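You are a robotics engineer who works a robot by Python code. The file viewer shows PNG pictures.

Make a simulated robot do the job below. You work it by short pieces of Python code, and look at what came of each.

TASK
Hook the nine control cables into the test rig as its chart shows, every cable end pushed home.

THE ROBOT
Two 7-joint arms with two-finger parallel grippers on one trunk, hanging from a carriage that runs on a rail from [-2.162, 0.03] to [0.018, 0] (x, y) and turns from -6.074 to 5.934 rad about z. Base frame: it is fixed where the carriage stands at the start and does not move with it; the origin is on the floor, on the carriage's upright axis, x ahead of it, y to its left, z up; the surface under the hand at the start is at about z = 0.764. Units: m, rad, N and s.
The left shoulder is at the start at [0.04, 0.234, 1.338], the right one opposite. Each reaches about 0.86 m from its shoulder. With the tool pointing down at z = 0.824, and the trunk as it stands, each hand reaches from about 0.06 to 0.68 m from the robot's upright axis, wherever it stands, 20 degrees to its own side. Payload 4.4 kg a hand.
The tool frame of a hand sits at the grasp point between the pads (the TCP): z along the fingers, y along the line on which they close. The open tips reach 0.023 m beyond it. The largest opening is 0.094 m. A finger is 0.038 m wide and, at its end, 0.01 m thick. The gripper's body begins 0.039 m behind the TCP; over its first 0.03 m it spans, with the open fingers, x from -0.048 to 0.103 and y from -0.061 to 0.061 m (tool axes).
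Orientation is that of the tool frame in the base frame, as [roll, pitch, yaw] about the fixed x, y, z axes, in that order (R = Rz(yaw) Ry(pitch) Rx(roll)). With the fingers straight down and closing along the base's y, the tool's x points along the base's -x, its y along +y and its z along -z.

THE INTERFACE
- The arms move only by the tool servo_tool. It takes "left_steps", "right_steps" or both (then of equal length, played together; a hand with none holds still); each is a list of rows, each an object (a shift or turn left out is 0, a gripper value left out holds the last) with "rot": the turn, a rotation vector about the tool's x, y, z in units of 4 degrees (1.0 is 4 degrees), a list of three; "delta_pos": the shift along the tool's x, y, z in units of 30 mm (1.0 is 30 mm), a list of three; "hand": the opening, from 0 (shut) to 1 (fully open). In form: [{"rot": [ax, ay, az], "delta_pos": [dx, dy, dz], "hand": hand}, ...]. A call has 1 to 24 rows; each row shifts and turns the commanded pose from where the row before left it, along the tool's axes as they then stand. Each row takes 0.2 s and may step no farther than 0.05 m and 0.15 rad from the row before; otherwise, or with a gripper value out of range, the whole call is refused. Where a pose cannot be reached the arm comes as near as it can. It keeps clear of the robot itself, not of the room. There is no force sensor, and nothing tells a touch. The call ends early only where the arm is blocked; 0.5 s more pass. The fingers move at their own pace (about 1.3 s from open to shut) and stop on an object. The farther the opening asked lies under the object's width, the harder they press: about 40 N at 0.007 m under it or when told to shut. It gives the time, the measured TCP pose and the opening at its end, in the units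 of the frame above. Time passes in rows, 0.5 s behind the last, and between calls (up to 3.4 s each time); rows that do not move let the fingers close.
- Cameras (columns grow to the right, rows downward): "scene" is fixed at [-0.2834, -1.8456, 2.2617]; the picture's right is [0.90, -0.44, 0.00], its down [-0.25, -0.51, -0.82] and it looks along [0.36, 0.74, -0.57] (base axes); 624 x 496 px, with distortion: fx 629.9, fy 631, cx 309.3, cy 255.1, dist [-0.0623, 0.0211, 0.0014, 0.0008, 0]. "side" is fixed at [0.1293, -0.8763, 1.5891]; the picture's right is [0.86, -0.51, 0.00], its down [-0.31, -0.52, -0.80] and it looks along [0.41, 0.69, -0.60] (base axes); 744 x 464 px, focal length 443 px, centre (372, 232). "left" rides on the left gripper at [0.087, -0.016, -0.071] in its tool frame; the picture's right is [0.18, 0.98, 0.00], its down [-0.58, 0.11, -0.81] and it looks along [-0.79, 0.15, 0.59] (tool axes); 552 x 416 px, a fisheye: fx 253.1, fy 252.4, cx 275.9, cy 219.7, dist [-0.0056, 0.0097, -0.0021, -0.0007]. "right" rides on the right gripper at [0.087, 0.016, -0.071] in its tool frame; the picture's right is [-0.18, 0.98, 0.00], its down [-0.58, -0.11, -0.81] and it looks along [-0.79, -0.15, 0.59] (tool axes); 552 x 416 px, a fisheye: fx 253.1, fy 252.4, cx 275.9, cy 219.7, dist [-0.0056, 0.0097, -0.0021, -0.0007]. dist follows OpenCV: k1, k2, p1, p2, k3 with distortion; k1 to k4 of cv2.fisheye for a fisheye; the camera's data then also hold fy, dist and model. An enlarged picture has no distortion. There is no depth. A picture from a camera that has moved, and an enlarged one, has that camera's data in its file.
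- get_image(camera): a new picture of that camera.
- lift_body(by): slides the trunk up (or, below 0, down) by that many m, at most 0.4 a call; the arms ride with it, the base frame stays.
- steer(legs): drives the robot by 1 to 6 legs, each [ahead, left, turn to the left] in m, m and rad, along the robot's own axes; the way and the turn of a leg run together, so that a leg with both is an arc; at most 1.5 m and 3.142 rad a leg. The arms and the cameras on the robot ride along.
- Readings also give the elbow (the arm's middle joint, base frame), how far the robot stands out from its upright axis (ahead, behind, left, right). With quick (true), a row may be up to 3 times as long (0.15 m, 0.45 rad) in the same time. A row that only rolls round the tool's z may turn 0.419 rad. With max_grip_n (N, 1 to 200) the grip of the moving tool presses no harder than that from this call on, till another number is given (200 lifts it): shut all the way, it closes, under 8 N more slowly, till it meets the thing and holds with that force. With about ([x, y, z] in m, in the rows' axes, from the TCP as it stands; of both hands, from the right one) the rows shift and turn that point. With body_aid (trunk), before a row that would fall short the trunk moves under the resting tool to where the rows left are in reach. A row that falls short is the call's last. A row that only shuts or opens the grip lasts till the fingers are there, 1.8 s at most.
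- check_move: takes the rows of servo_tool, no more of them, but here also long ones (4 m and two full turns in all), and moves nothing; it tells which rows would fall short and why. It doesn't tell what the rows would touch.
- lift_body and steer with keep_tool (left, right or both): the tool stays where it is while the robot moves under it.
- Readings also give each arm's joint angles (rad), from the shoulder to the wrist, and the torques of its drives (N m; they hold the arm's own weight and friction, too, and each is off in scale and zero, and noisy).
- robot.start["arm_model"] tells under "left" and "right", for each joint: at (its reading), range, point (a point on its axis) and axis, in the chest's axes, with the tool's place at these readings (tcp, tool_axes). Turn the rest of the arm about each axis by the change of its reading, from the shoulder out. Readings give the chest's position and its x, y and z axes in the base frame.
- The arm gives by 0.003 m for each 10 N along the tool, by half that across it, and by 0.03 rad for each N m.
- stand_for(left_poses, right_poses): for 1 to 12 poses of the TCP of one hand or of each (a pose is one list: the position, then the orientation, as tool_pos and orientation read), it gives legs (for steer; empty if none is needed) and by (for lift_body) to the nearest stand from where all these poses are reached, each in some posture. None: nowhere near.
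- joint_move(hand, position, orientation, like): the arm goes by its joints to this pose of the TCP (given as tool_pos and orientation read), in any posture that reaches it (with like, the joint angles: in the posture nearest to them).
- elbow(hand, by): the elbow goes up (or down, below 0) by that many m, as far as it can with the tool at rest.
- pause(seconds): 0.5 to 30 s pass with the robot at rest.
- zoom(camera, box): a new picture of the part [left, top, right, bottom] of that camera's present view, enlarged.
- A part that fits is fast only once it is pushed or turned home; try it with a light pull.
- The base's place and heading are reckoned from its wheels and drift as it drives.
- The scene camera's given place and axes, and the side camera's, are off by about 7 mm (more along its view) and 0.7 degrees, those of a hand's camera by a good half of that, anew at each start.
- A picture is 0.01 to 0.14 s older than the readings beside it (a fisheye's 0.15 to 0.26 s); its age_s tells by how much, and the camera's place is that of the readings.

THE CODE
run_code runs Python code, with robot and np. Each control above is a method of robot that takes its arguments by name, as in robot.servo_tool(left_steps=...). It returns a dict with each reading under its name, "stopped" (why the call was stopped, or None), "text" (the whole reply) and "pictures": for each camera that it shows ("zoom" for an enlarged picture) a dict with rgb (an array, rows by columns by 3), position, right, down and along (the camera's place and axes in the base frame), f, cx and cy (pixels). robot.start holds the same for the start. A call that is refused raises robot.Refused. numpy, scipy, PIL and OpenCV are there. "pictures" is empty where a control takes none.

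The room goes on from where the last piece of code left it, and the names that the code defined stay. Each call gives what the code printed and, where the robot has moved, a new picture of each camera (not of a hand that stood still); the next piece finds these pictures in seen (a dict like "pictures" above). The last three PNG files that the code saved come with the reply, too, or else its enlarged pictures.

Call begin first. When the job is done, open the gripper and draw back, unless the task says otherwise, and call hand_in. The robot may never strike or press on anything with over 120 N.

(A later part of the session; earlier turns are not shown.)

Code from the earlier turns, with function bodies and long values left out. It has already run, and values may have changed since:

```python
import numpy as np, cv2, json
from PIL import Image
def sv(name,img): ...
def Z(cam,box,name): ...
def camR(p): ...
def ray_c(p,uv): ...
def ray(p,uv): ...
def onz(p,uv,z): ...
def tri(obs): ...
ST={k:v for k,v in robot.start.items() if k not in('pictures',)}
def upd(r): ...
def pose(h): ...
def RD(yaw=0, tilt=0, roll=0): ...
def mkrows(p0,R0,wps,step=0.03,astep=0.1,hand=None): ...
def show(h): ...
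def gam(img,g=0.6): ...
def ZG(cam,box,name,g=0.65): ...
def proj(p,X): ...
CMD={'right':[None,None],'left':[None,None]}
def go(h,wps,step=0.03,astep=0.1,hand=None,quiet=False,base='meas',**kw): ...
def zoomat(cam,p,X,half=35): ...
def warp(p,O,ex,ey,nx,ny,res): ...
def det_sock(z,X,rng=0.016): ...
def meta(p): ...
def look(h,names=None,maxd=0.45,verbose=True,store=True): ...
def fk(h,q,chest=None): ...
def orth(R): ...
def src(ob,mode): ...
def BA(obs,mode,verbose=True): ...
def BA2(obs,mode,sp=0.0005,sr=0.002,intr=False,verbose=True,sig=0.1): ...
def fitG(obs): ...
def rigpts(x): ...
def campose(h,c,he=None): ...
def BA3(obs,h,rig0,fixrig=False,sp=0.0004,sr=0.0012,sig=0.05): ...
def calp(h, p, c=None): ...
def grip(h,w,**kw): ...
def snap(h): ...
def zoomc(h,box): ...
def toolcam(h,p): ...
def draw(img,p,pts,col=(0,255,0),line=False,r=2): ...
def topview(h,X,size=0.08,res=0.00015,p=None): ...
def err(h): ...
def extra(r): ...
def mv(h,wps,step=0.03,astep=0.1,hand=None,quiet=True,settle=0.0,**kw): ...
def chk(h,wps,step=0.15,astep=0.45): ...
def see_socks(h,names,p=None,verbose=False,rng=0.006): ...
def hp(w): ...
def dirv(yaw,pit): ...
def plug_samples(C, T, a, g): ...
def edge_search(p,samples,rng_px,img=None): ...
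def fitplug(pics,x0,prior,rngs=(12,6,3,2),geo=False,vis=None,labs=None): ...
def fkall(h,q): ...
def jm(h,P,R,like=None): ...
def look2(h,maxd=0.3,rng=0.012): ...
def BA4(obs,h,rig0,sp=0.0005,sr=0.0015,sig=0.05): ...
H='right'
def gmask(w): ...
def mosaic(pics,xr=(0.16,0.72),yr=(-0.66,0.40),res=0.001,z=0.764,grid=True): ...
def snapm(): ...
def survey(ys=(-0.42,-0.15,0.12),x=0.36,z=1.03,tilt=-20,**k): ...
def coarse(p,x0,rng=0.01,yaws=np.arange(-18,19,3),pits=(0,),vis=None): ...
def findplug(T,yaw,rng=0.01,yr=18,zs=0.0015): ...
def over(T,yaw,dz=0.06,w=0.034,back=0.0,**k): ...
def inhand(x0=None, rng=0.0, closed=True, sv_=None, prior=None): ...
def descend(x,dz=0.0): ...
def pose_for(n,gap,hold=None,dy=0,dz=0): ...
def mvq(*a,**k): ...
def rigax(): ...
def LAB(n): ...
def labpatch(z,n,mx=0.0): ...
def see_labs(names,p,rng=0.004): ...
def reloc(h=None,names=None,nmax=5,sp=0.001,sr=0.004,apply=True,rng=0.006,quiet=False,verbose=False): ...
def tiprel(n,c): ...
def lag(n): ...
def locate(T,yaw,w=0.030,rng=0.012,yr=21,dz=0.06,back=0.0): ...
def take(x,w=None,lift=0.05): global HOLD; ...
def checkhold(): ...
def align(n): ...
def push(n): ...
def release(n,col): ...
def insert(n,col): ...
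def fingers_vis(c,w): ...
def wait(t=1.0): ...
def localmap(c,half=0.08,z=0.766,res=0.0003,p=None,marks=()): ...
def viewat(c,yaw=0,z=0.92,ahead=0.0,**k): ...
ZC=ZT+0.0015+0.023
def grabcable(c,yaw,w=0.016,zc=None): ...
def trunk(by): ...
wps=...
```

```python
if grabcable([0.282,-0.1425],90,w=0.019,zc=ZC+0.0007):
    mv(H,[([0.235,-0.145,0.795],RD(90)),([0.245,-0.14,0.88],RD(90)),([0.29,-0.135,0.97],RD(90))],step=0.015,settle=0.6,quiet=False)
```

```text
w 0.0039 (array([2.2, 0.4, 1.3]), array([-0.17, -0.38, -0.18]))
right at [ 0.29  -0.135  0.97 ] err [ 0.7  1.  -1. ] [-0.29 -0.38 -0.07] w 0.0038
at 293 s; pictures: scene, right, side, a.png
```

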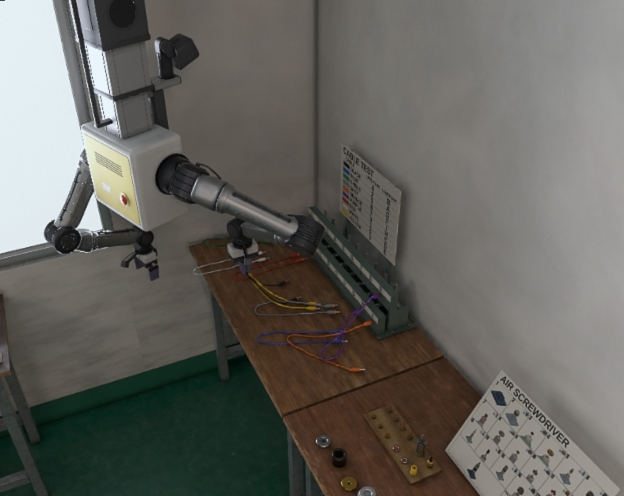

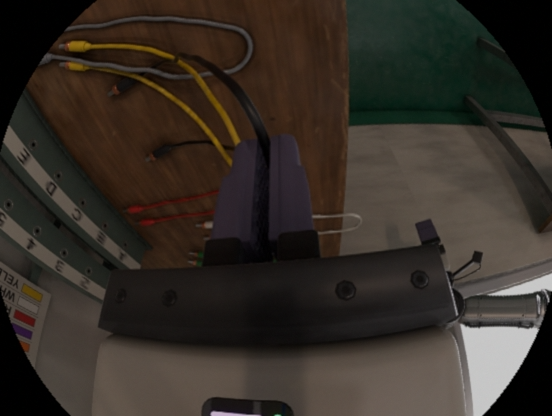

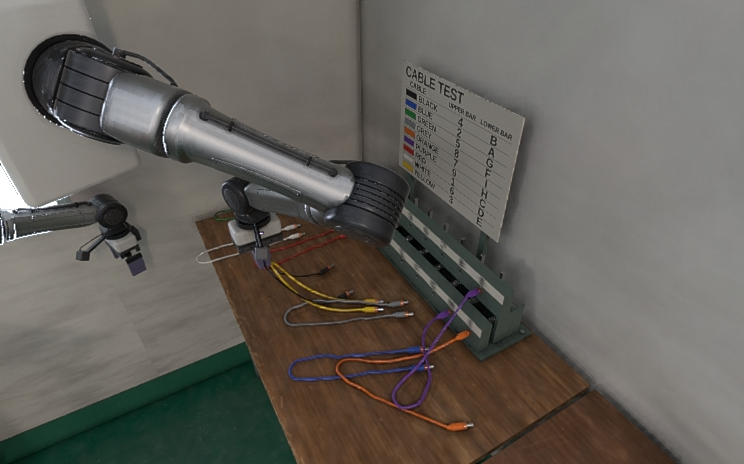

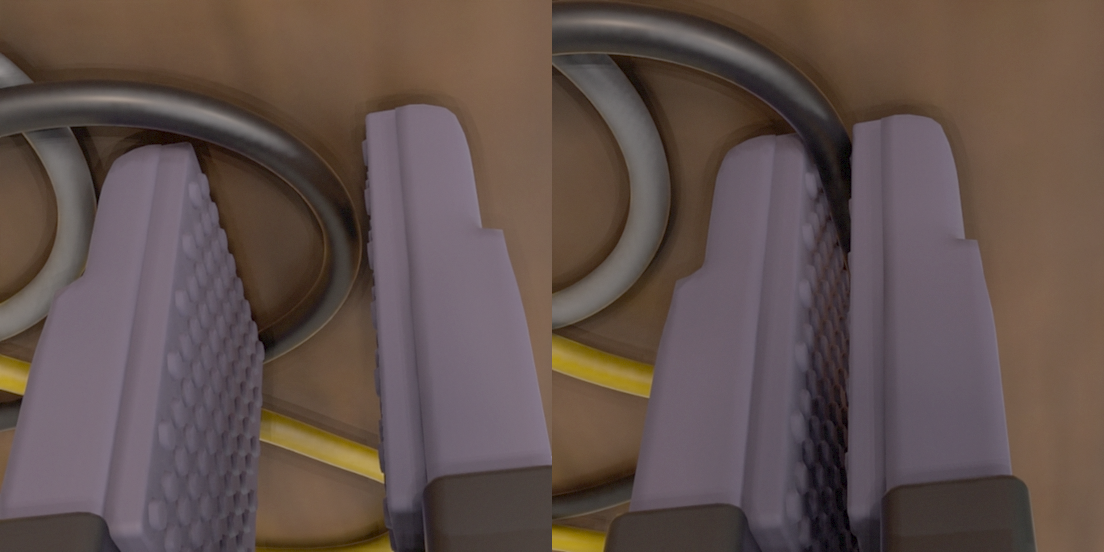

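```python
ZG('side',[230,210,420,340],'a.png',0.75)
mv(H,[([0.31,-0.135,1.04],RD(90))],step=0.012,settle=0.8,quiet=False)
ZG('side',[230,190,420,340],'b.png',0.75);
```

```text
!! right hand out of reach, approached as far as the arm can: row 5 (row 5: joint 4 at its end (1 is at the shoulder); short by 0.007 m and 0.0 rad)
STOPPED None
err (array([ -6.6,   0.3, -26.2]), array([-0.29, -0.38, -0.07]))
right at [ 0.3033 -0.1347  1.0138] err [0. 0. 0.] [0. 0. 0.] w 0.0038
at 296 s; pictures: scene, right, side, a.png, b.png
```

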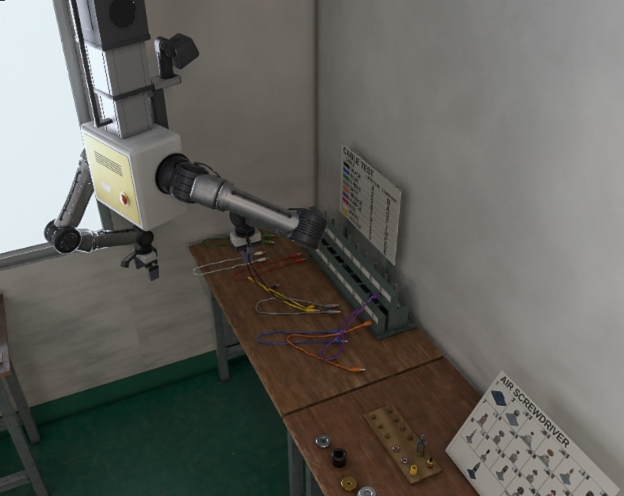

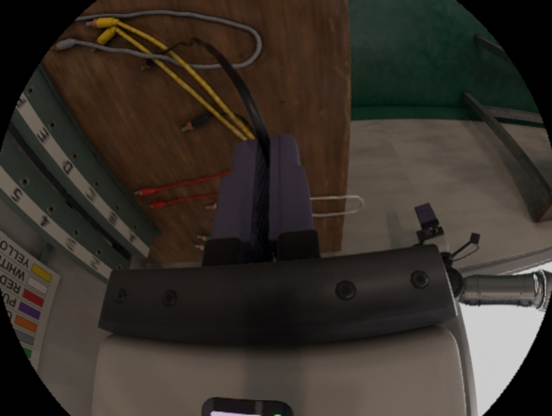

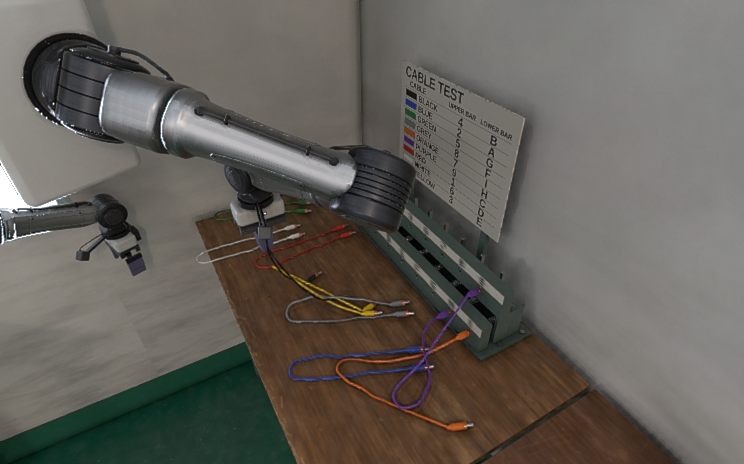

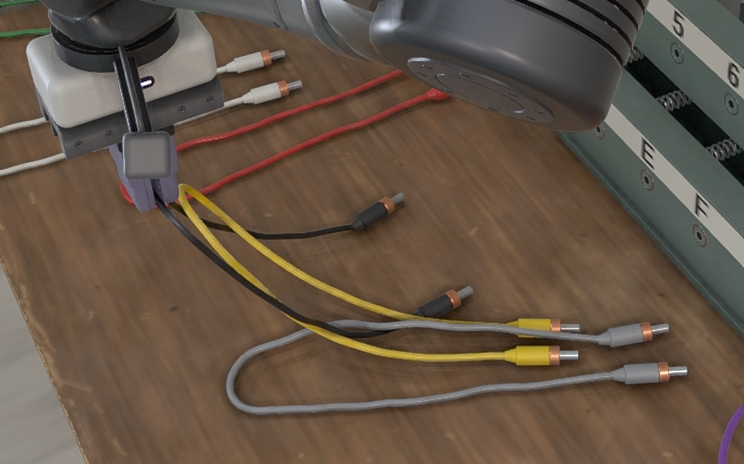

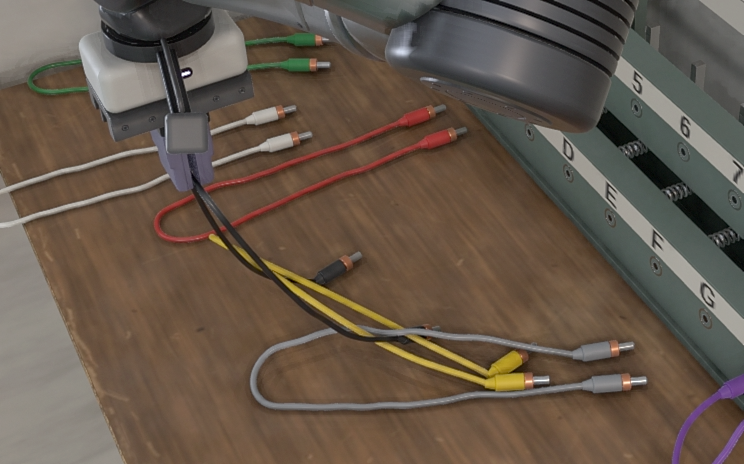

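```python
trunk(0.06);ZG('side',[230,190,420,340],'a.png',0.75)
trunk(0.08);wait(1);ZG('side',[210,170,420,350],'b.png',0.75);
```

```text
chest [-0.0001, -0.0, 1.4315] d [0.0003 0.0002 0.0583]
chest [-0.0001, -0.0006, 1.5131] d [-0.0007  0.0003  0.0798]
at 303 s; pictures: scene, right, left, side, a.png, b.png
```

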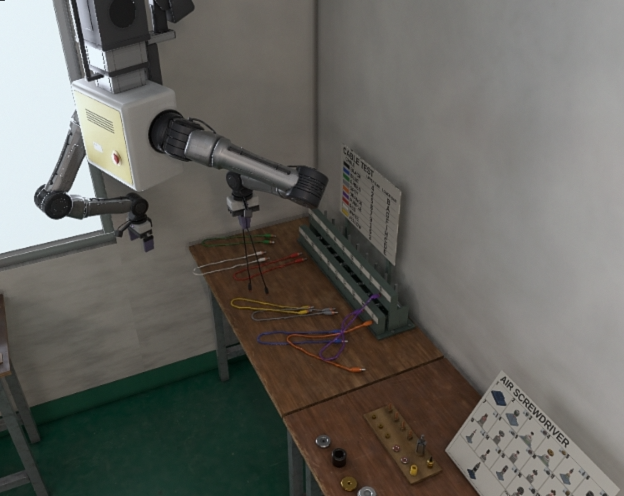

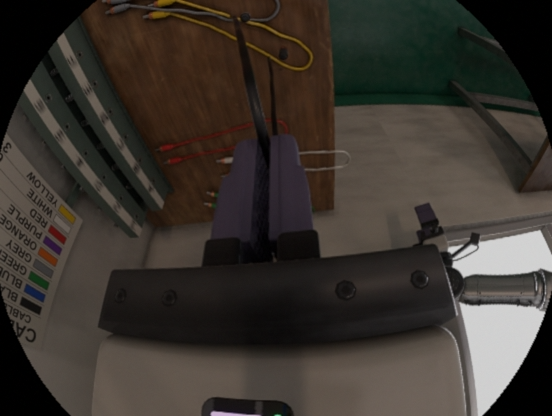

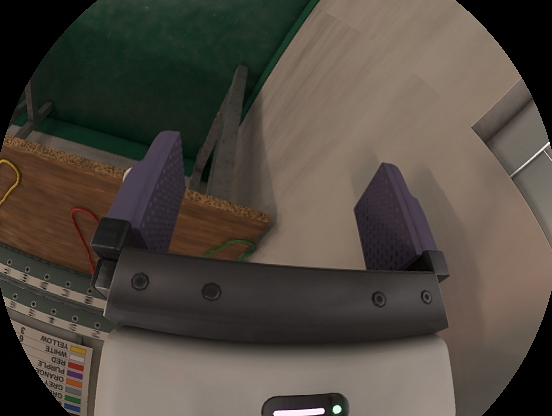

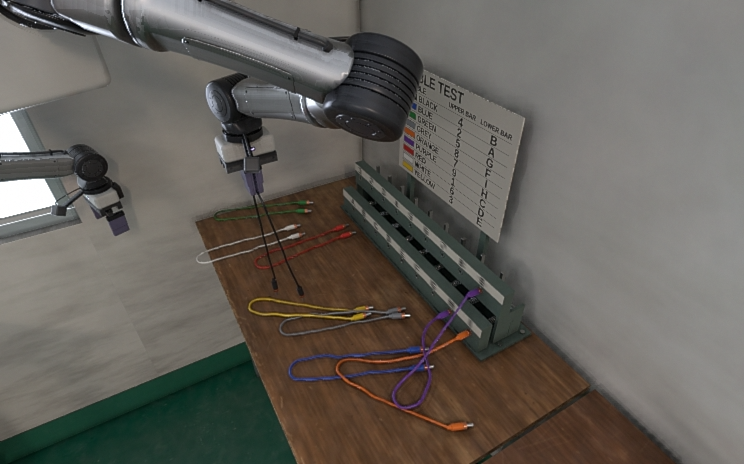

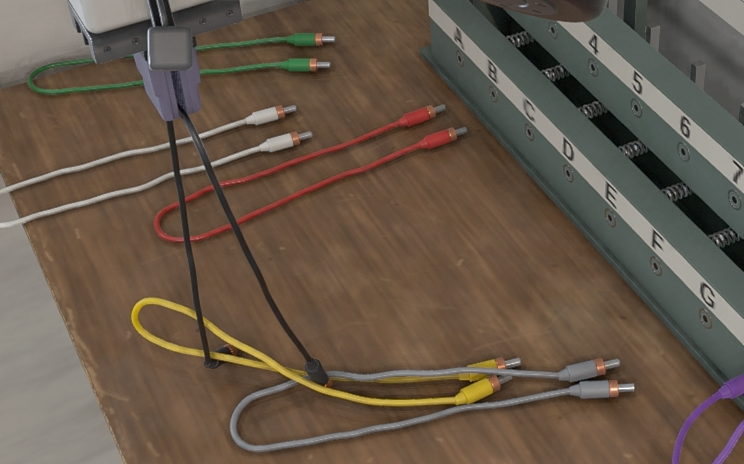

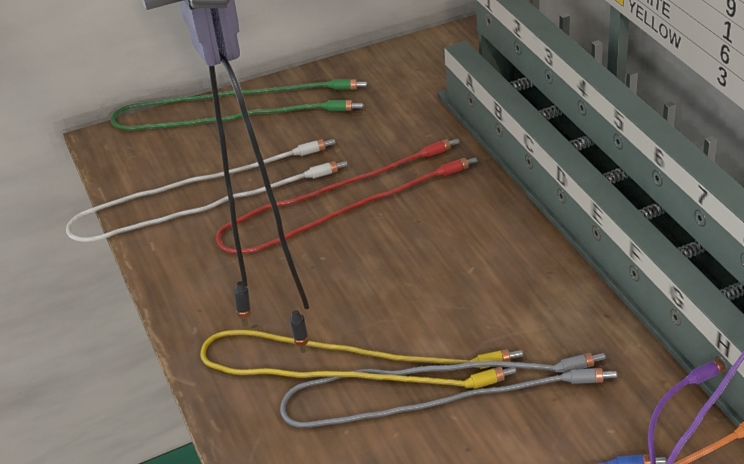

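```python
mv(H,[([0.36,-0.125,1.16],RD(90))],step=0.008);mv(H,[([0.52,-0.09,1.16],RD(90))],step=0.014);mv(H,[([0.575,-0.08,1.15],RD(90))],step=0.007,settle=3,quiet=False)
ZG('side',[300,180,440,320],'a.png',0.75);
```

```text
right at [ 0.575 -0.08   1.15 ] err [-0.3 -0.1 -0.5] [ 0.29  0.09 -0.07] w 0.0038
at 317 s; pictures: scene, right, side, a.png
```

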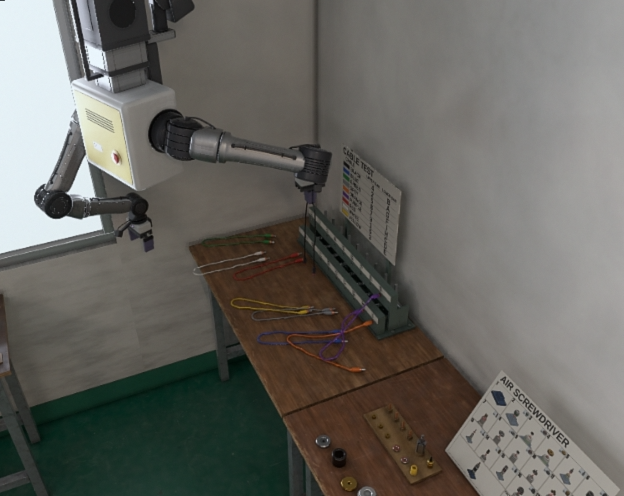

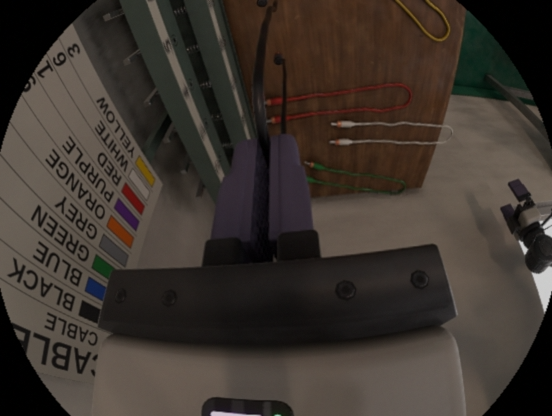

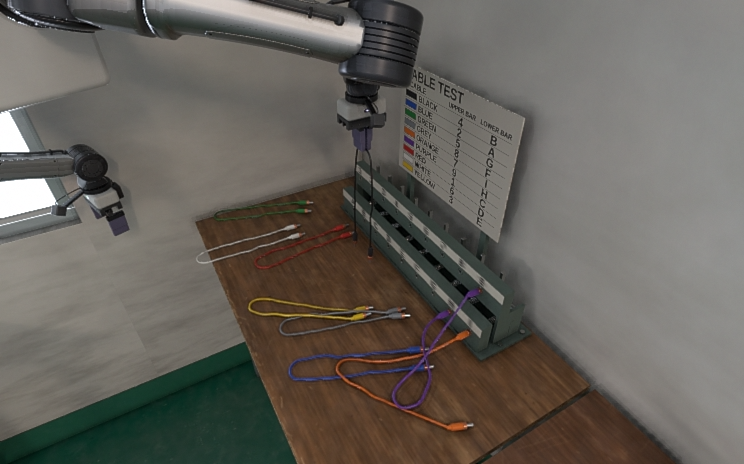

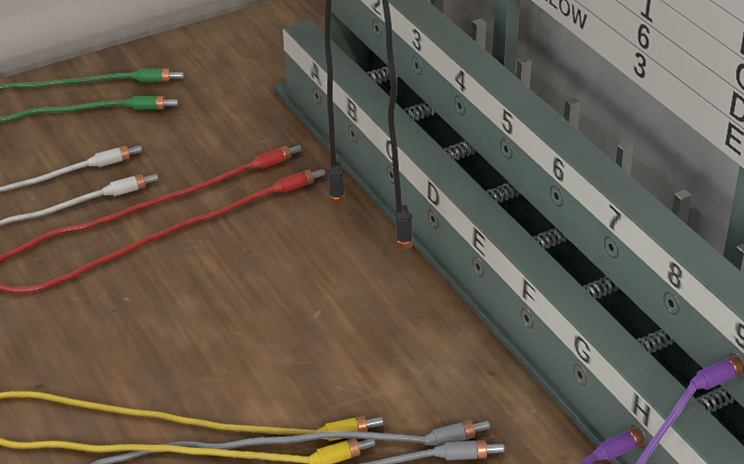

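```python
wps=[([0.555,-0.08,1.115],RD(90)),([0.50,-0.075,1.07],RD(90)),([0.42,-0.06,0.99],RD(92)),([0.34,-0.04,0.89],RD(95)),([0.28,-0.025,0.81],RD(98)),([0.262,-0.02,ZC+0.002],RD(100))]
print(chk(H,wps))
mv(H,wps,step=0.015,settle=0.8,quiet=False)
```

```text
every row is in reach
right at [ 0.262  -0.02    0.7875] err [-1.2  2.3  2.3] [ 0.03  0.5  -0.39] w 0.0038
at 330 s; pictures: scene, right, side
```

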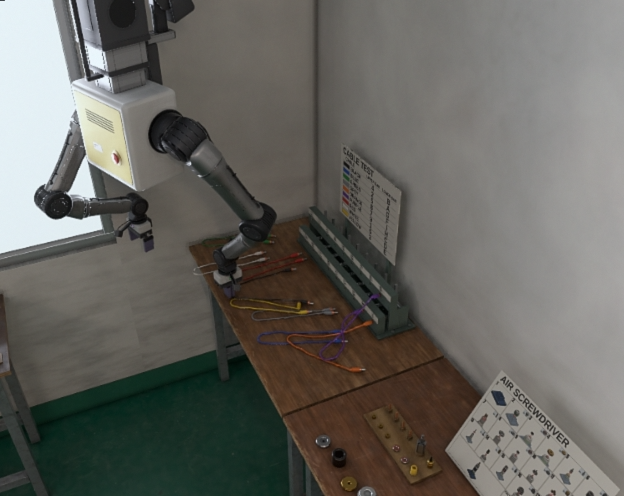

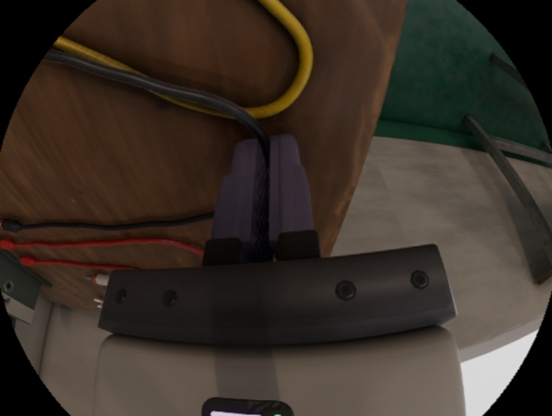

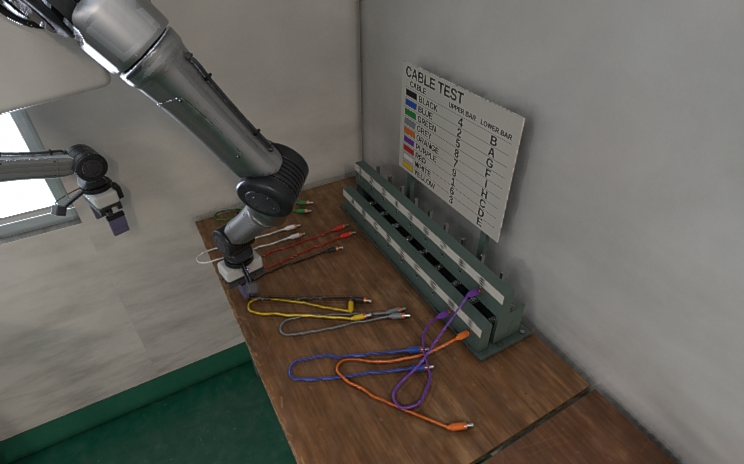

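```python
grip(H,0.016);wait(0.5)
mv(H,[([0.262,-0.02,0.86],RD(100))],step=0.015)
mv(H,[([0.40,-0.1,1.0],RD(30)),([0.45,-0.15,1.27],RD(0))],step=0.04,hand=1.0)
trunk(-0.29)
mv(H,[([0.52,-0.15,0.96],RD(0,5))],settle=0.6);reloc(sp=0.002)
pics=survey(x=0.38,tilt=-18)
```

```text
chest [0.0012, -0.0002, 1.2252] d [-0.0007 -0.001  -0.2892]
reloc 5,6,E,D,F [-0.51 -0.25 -0.86] [0.27 0.16 0.15] chi 0.34
at 351 s; pictures: scene, right, left, side, m.png
```

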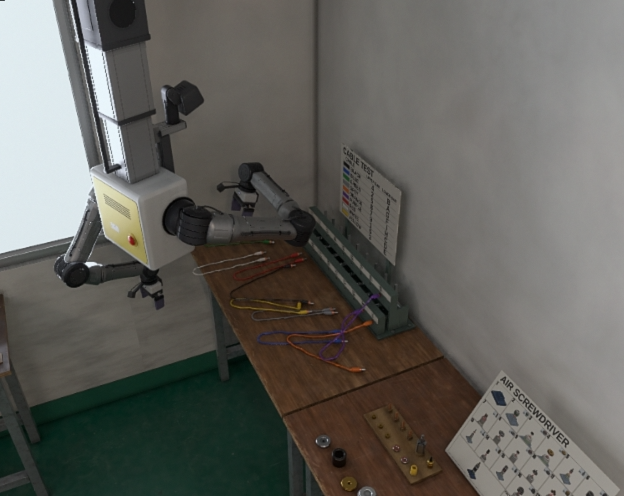

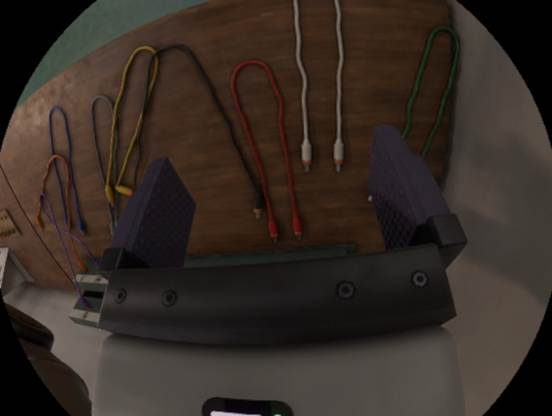

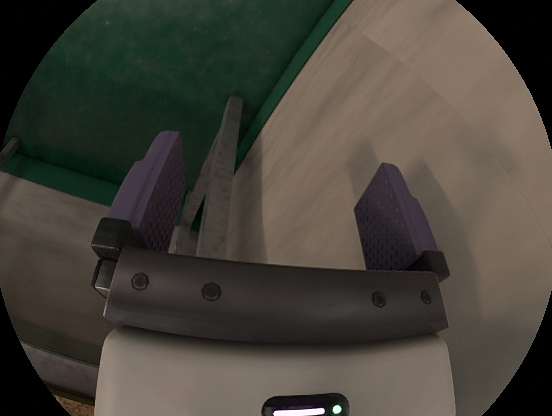

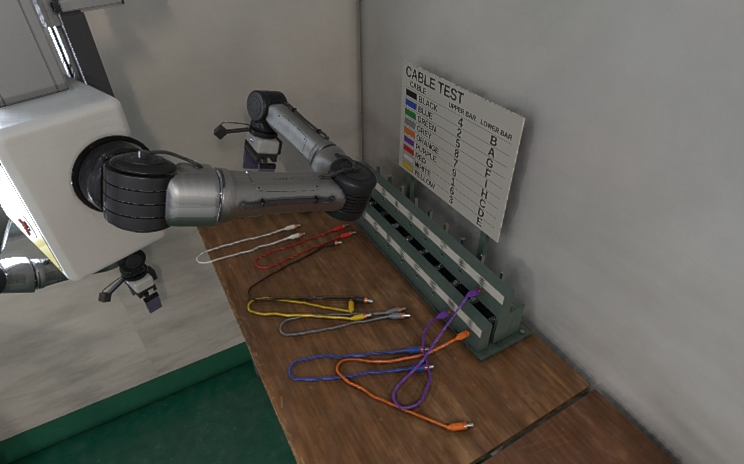

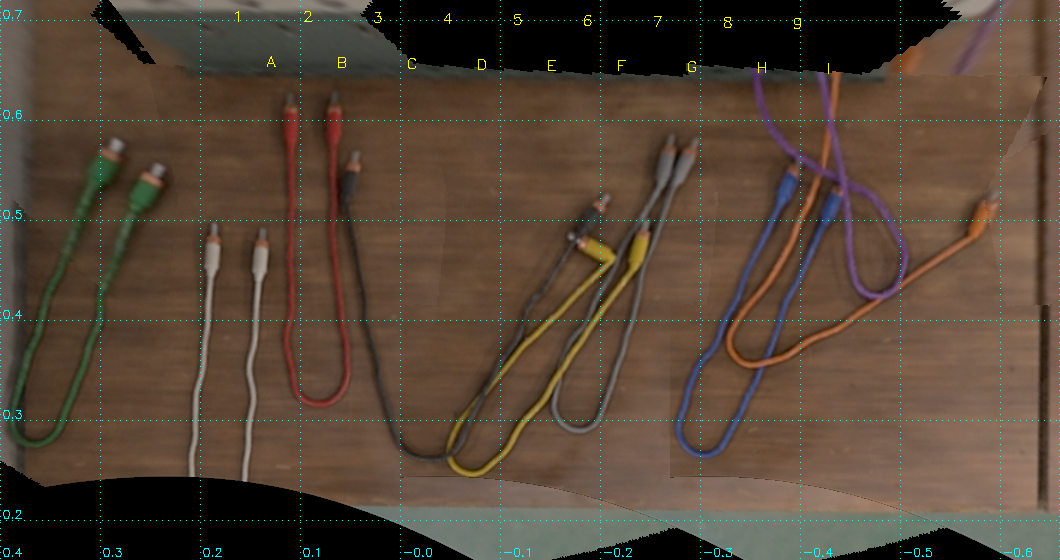

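```python
mv(H,[([0.55,0.066,0.92],RD())],hand=0.022/0.094,step=0.04)
x=locate([0.624,0.066],0,w=0.022)
sv('b.png',localmap([0.58,0.066],0.05,res=0.0002,z=0.7675,marks=[(x[:2]-dirv(x[3],0)[:2]*0.036,np.degrees(x[3]),0.021)]))
```

```text
right at [0.55  0.066 0.92 ] err [ 2.9 -0.4  1.8] [-0.21  0.23 -0.03] w 0.0221
reloc B,A,D,E [ 0.32 -0.67 -0.11] [-0.17  0.09 -0.  ] chi 0.11
plug [0.6255 0.0668 0.7666] [-1.3  0.5] score 0.0108 78 / 78 0.01
at 355 s; pictures: scene, right, side, a.png, b.png
```

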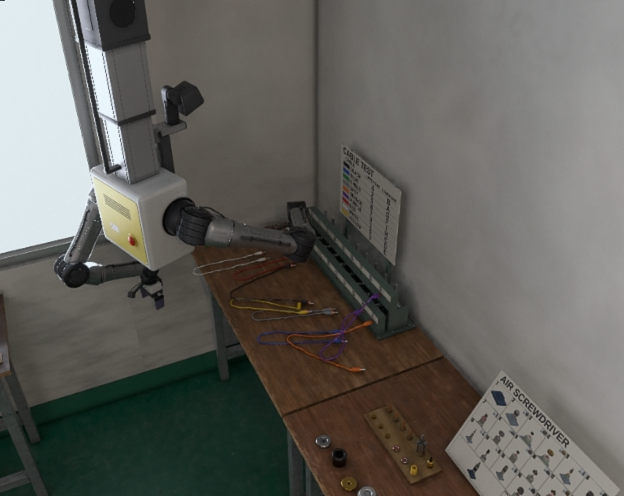

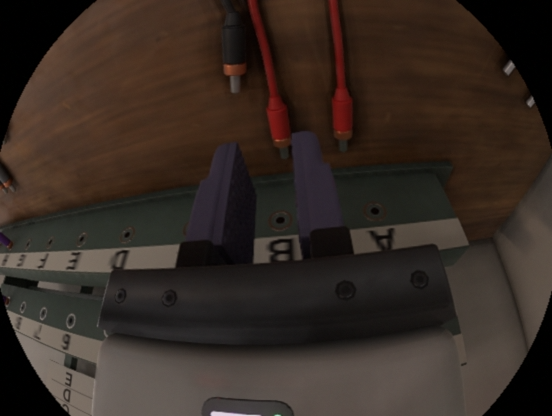

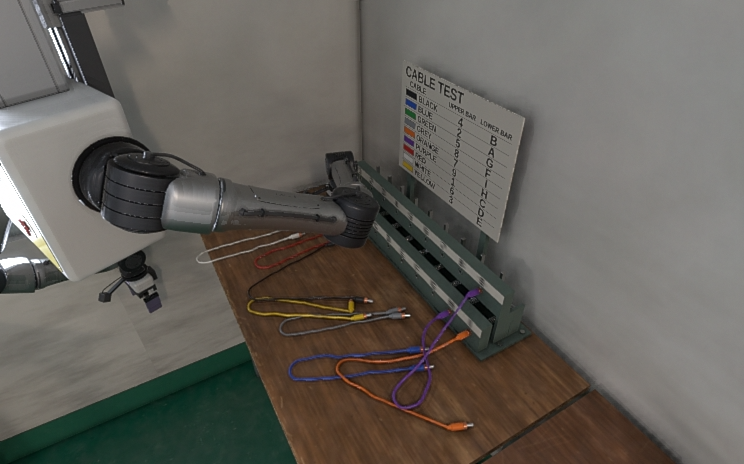

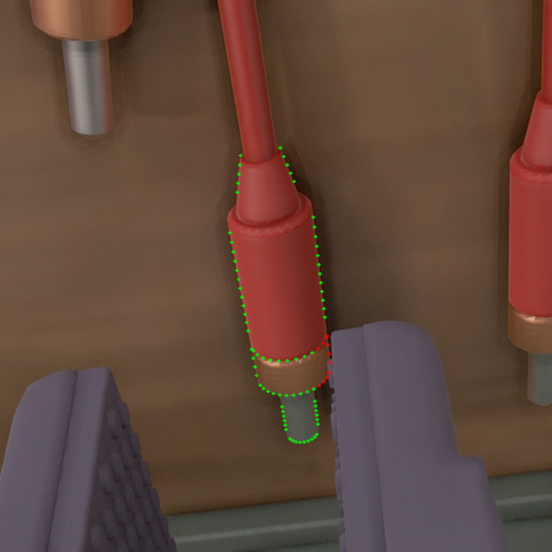

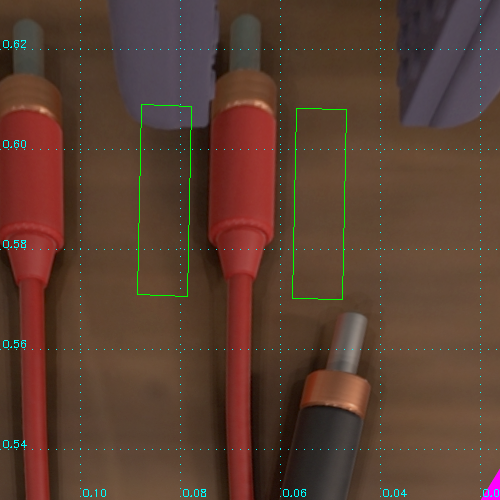

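```python
SG=0.037
ok=take(x,w=0.027);SG=0.039;print(ok)
import shutil
if ok:
    shutil.copy('a.png','t.png')
    P,R=pose_for('C',0.03)
    mv(H,[([0.585,0.06,0.88],RD()),([0.58,-0.01,0.88],RD()),(P+[0,0,0.02],R)],step=0.02,settle=0.6)
    insert('C','red')
```

```text
inhand mm [ 36.84   0.64 -18.82] [0.26 0.26] 89 / 89 0.19 w 0.0271 sd [0.1  0.02 0.07]
inhand mm [ 36.48   0.02 -19.07] [-0.06 -1.11] 19 / 20 0.25 w 0.012 sd [0.35 0.06 0.15]
True
reloc B,D,A,E,F [-0.11  0.03  0.58] [ 0.09 -0.14 -0.31] chi 0.36
reloc B,D,A,E [-0.33 -0.47 -0.74] [0.27 0.23 0.17] chi 0.37
tip [-3.41 -0.28 -0.89]
reloc B,D,A,E [0.76 0.31 0.07] [-0.37 -0.    0.14] chi 0.36
tip [-2.24  0.29  0.07]
inhand mm [ 36.45   0.05 -18.96] [-0.07 -1.15] 20 / 20 0.23 w 0.012 sd [0.33 0.06 0.14]
at 5: [ 3.5  -0.03  0.39] [-0.51, 0.01]
at 20.0 [13.29 -0.04  0.32] [-1.69, 1.11]
pull: [13.27 -0.06  0.41] [0.65, -0.74]
inhand mm [ 38.19   0.16 -18.09] [0.84 3.97] 76 / 76 0.17 w 0.0277 sd [0.1  0.02 0.07]
HOME C
at 378 s; pictures: scene, right, side, t.png, a.png
```

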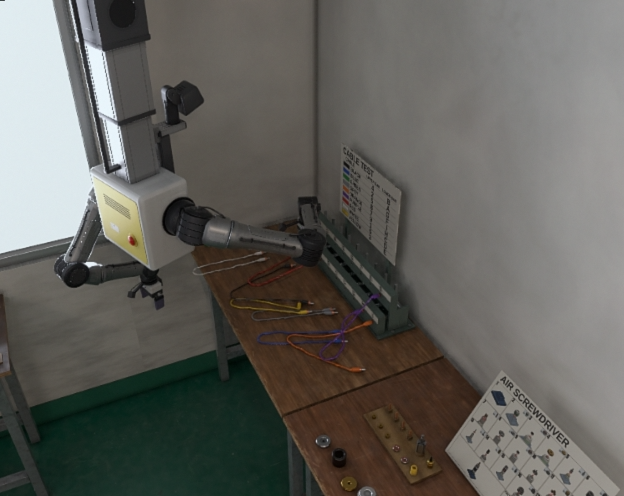

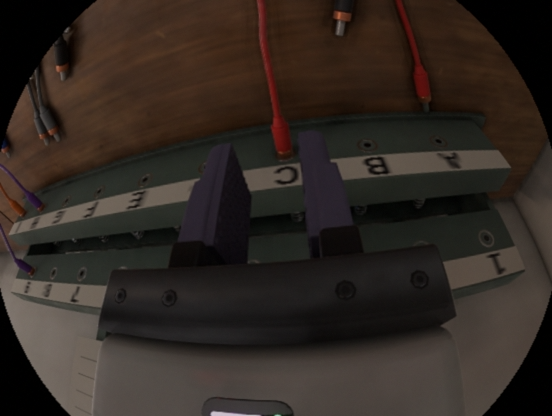

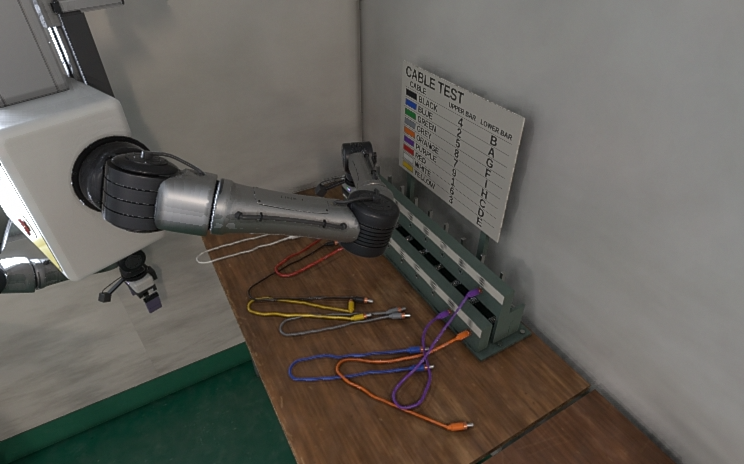

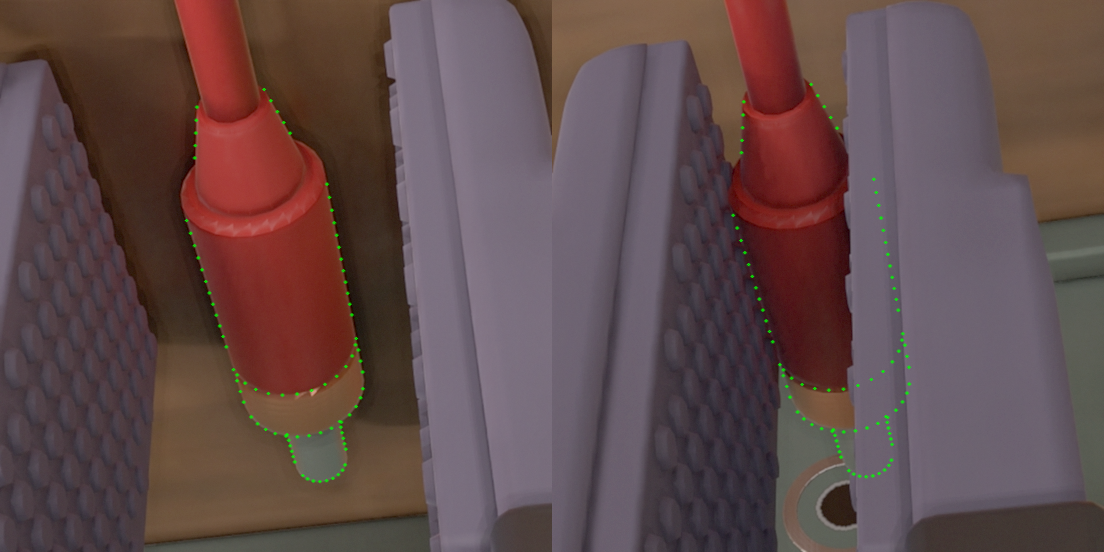

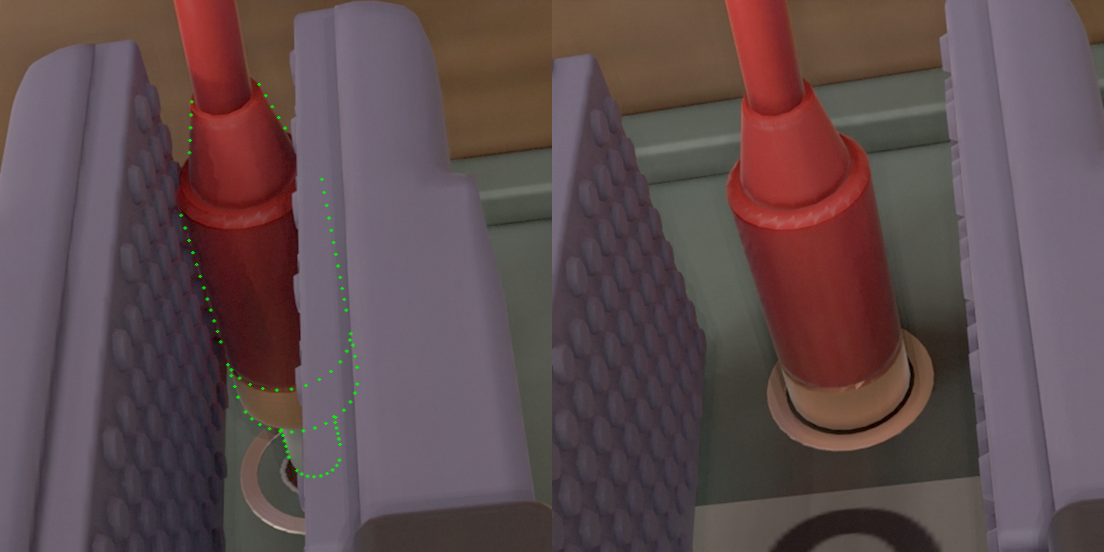

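```python
def room(x,w=0.028,half=0.05):
    sv('b.png',localmap(x[:2]-dirv(x[3],0)[:2]*0.04,half,res=0.00025,z=0.767,marks=[(x[:2]-dirv(x[3],0)[:2]*SG,np.degrees(x[3]),w)]))
x=locate([0.567,0.046],-8,w=0.028);room(x)
```

```text
reloc A [-0.29  0.29  0.13] [-0.11  0.11  0.13] chi 0.05
plug [0.5662 0.0463 0.7676] [-13.3   0.4] score 0.0109 89 / 89 0.04
at 379 s; pictures: scene, right, side, a.png, b.png
```

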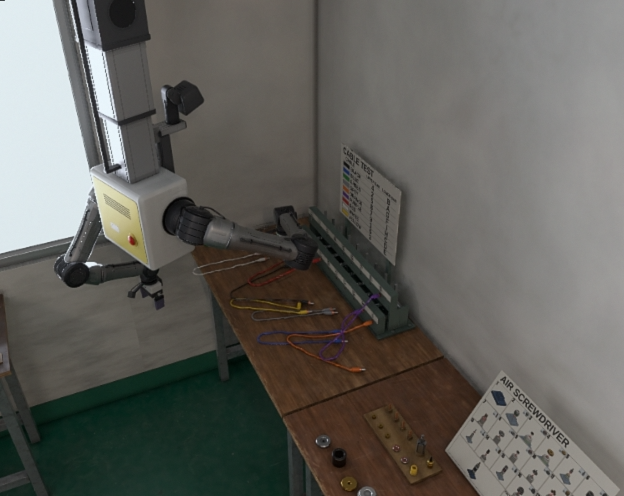

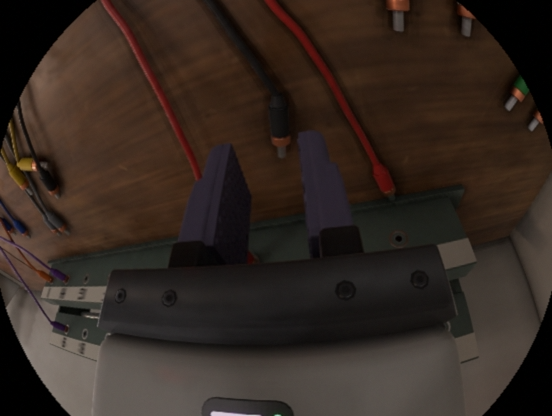

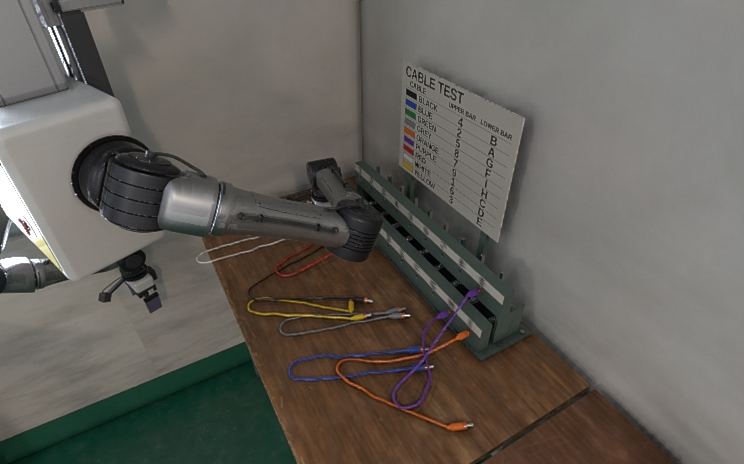

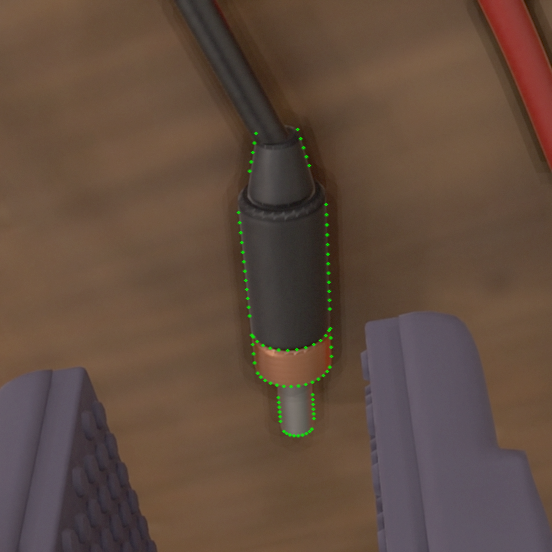

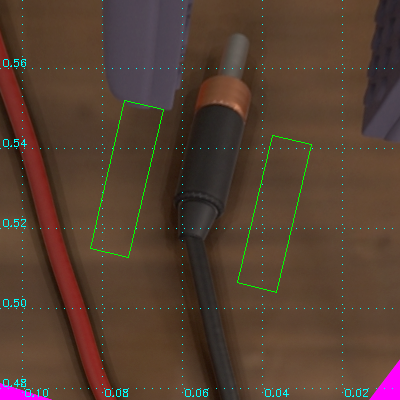

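```python
def do(x,n,col,via=(),w=None,step=0.022):
    if not take(x,w=w): return False
    shutil.copy('a.png','t.png');P,R=pose_for(n,0.03)
    wps=list(via)+[(P+[0,0,0.02],R)];t=chk(H,wps+[pose_for(n,-0.024)])
    if 'every row' not in t: print(t);return False
    if not mv(H,wps,step=step,settle=0.6): return False
    ok=insert(n,col)
    a=np.array(Image.open('a.png'));t=np.array(Image.open('t.png'))
    sv('a.png',cv2.resize(np.hstack([t[:,:552],a]),None,fx=0.6,fy=0.6,interpolation=cv2.INTER_AREA))
    import os;os.remove('t.png')
    return ok
do(x,'B','black')
```

```text
inhand mm [ 39.87  -0.11 -18.41] [0.24 0.31] 89 / 89 0.21 w 0.0277 sd [0.12 0.02 0.08]
inhand mm [ 40.38  -0.1  -19.14] [0.15 0.26] 18 / 18 0.26 w 0.0114 sd [0.31 0.07 0.14]
reloc A,D,E [ 0.11 -0.95  0.85] [ 0.28 -0.15 -0.33] chi 0.37
reloc A,D,E [-0.08  0.86 -0.7 ] [-0.22  0.06  0.11] chi 0.1
tip [-3.11  0.86 -0.74]
reloc A,D,E [0.08 0.08 0.18] [ 0.21 -0.07  0.08] chi 0.12
tip [-2.9   0.21  0.22]
inhand mm [ 40.32  -0.13 -19.16] [0.06 0.14] 18 / 18 0.21 w 0.0114 sd [0.31 0.07 0.14]
at 5: [3.45 0.01 0.16] [-0.46, 0.13]
at 20.0 [13.24  0.01  0.16] [-2.08, 1.0]
pull: [13.18 -0.03  0.23] [0.49, -0.89]
inhand mm [ 41.07   0.22 -19.22] [0.29 1.61] 77 / 77 0.21 w 0.0283 sd [0.12 0.02 0.08]
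HOME B
at 401 s; pictures: scene, right, side, a.png
```

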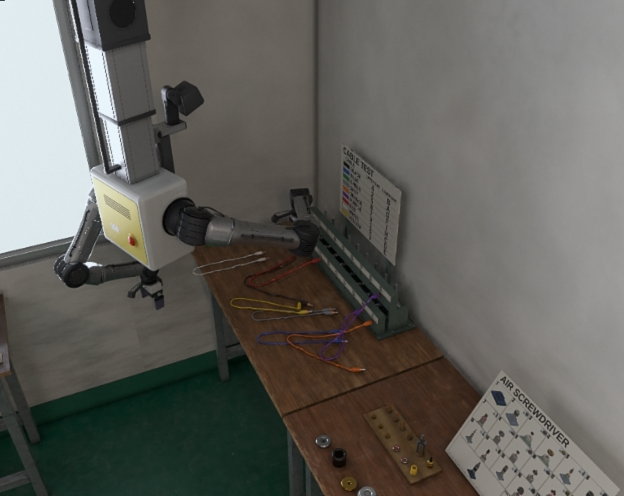

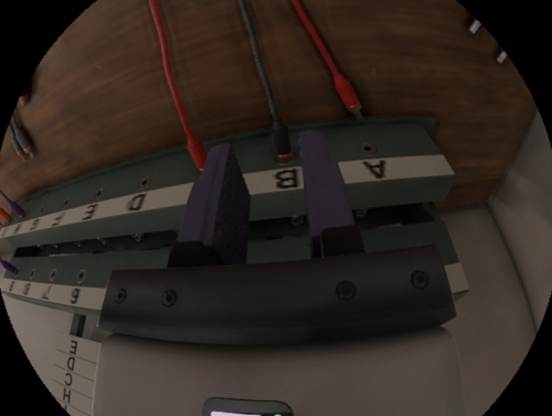

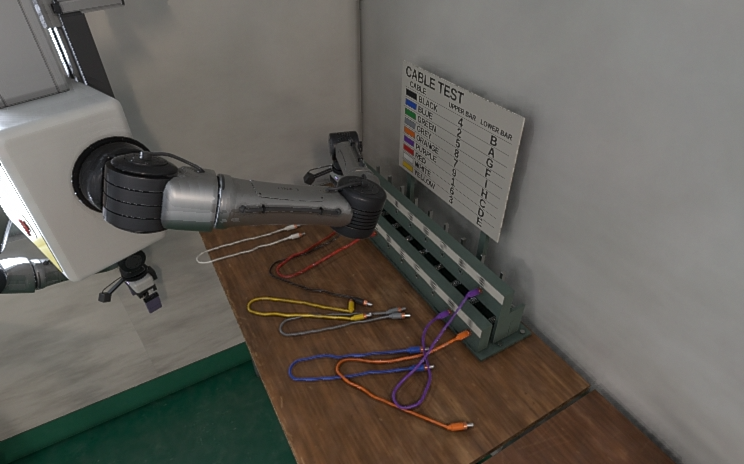

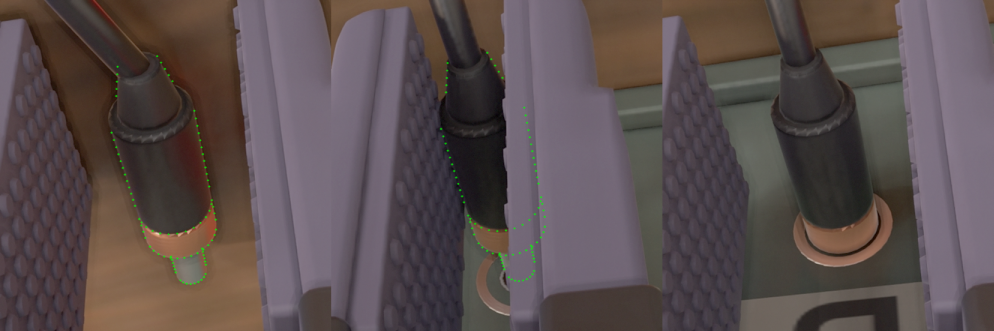

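```python
mv(H,[([0.50,0.12,0.91],RD())],step=0.04)
x=locate([0.493,0.138],-3,w=0.028);room(x)
```

```text
no landmarks seen
plug [0.4911 0.1384 0.7679] [-4.8  0. ] score 0.0111 89 / 89 0.05
at 404 s; pictures: scene, right, side, a.png, b.png
```

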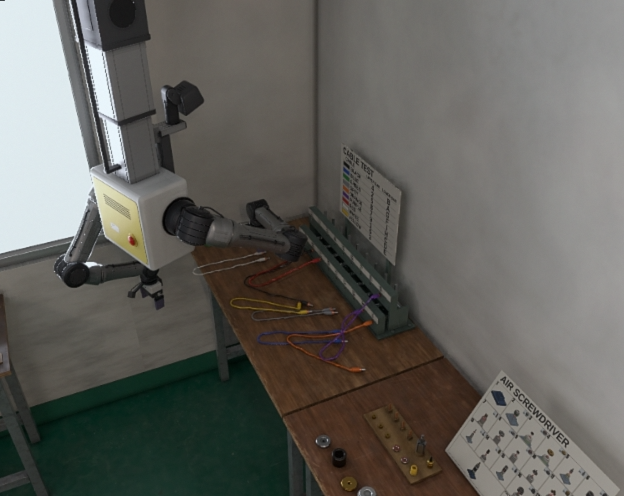

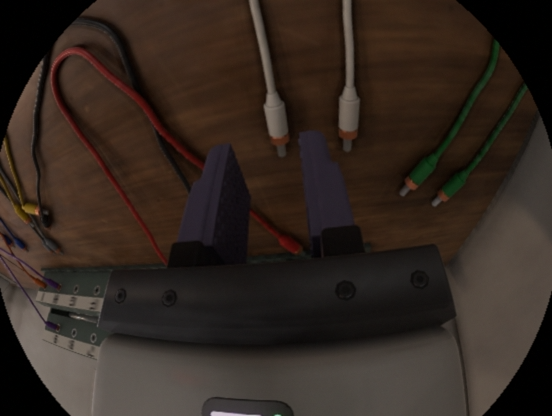

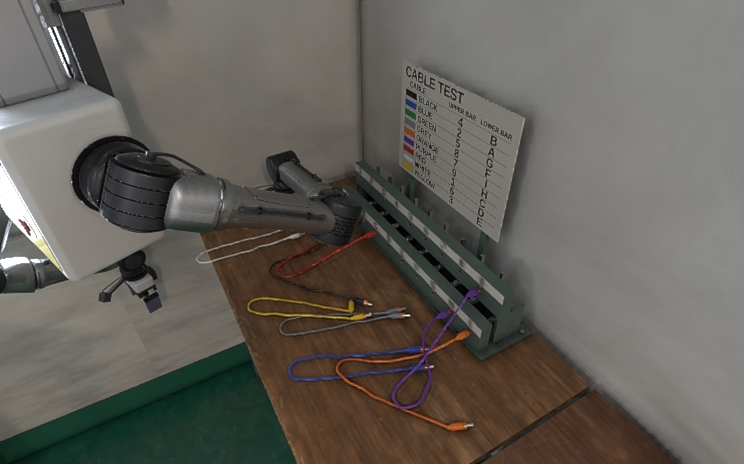

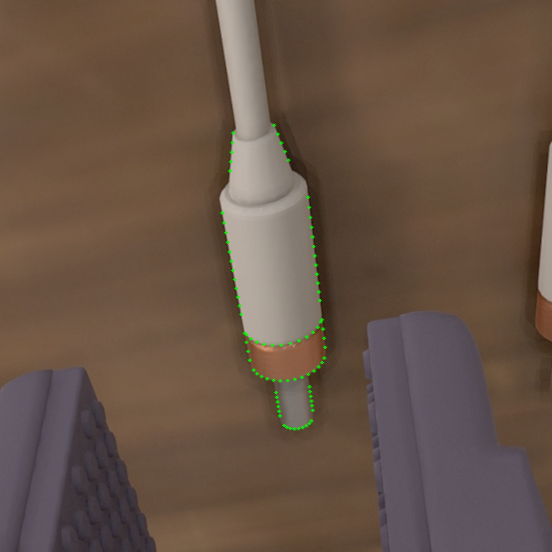

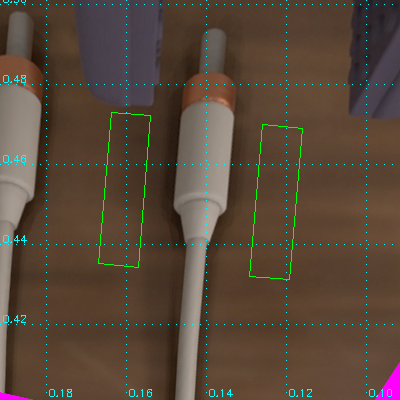

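```python
if do(x,'D','white',via=[([0.48,0.12,0.93],RD(-10)),([0.54,-0.07,0.93],RD(-15))]):
    mv(H,[([0.54,-0.08,0.98],RD())],hand=1.0);pics=survey(x=0.38,tilt=-18)
```

```text
inhand mm [ 39.11   0.73 -19.27] [0.04 0.38] 89 / 89 0.01 w 0.0283 sd [0.1  0.02 0.07]
inhand mm [ 38.66   0.13 -19.68] [ 0.19 -0.66] 17 / 17 0.21 w 0.0113 sd [0.33 0.09 0.14]
reloc E,F,G,LB [-0.09  0.3   0.44] [-0.22  0.08 -0.24] chi 0.15
reloc E,F,G,LB [ 0.18 -0.4   0.07] [ 0.21 -0.01  0.2 ] chi 0.14
tip [-2.81 -0.19  0.08]
inhand mm [ 39.    -0.14 -19.52] [0.03 0.43] 19 / 19 0.03 w 0.0113 sd [0.28 0.06 0.12]
at 5: [3.77 0.09 0.18] [-0.5, -0.02]
at 20.0 [13.47  0.07  0.1 ] [-1.79, 1.04]
pull: [13.45  0.03  0.22] [0.48, -0.91]
inhand mm [ 39.14   0.6  -19.34] [0.18 0.47] 78 / 78 0.04 w 0.0283 sd [0.11 0.02 0.08]
HOME D
right at [ 0.38 -0.42  1.03] err [-2.6  0.1 -1. ] [-0.2  -0.12 -0.14] w 0.094
at 436 s; pictures: scene, right, side, a.png, m.png
```

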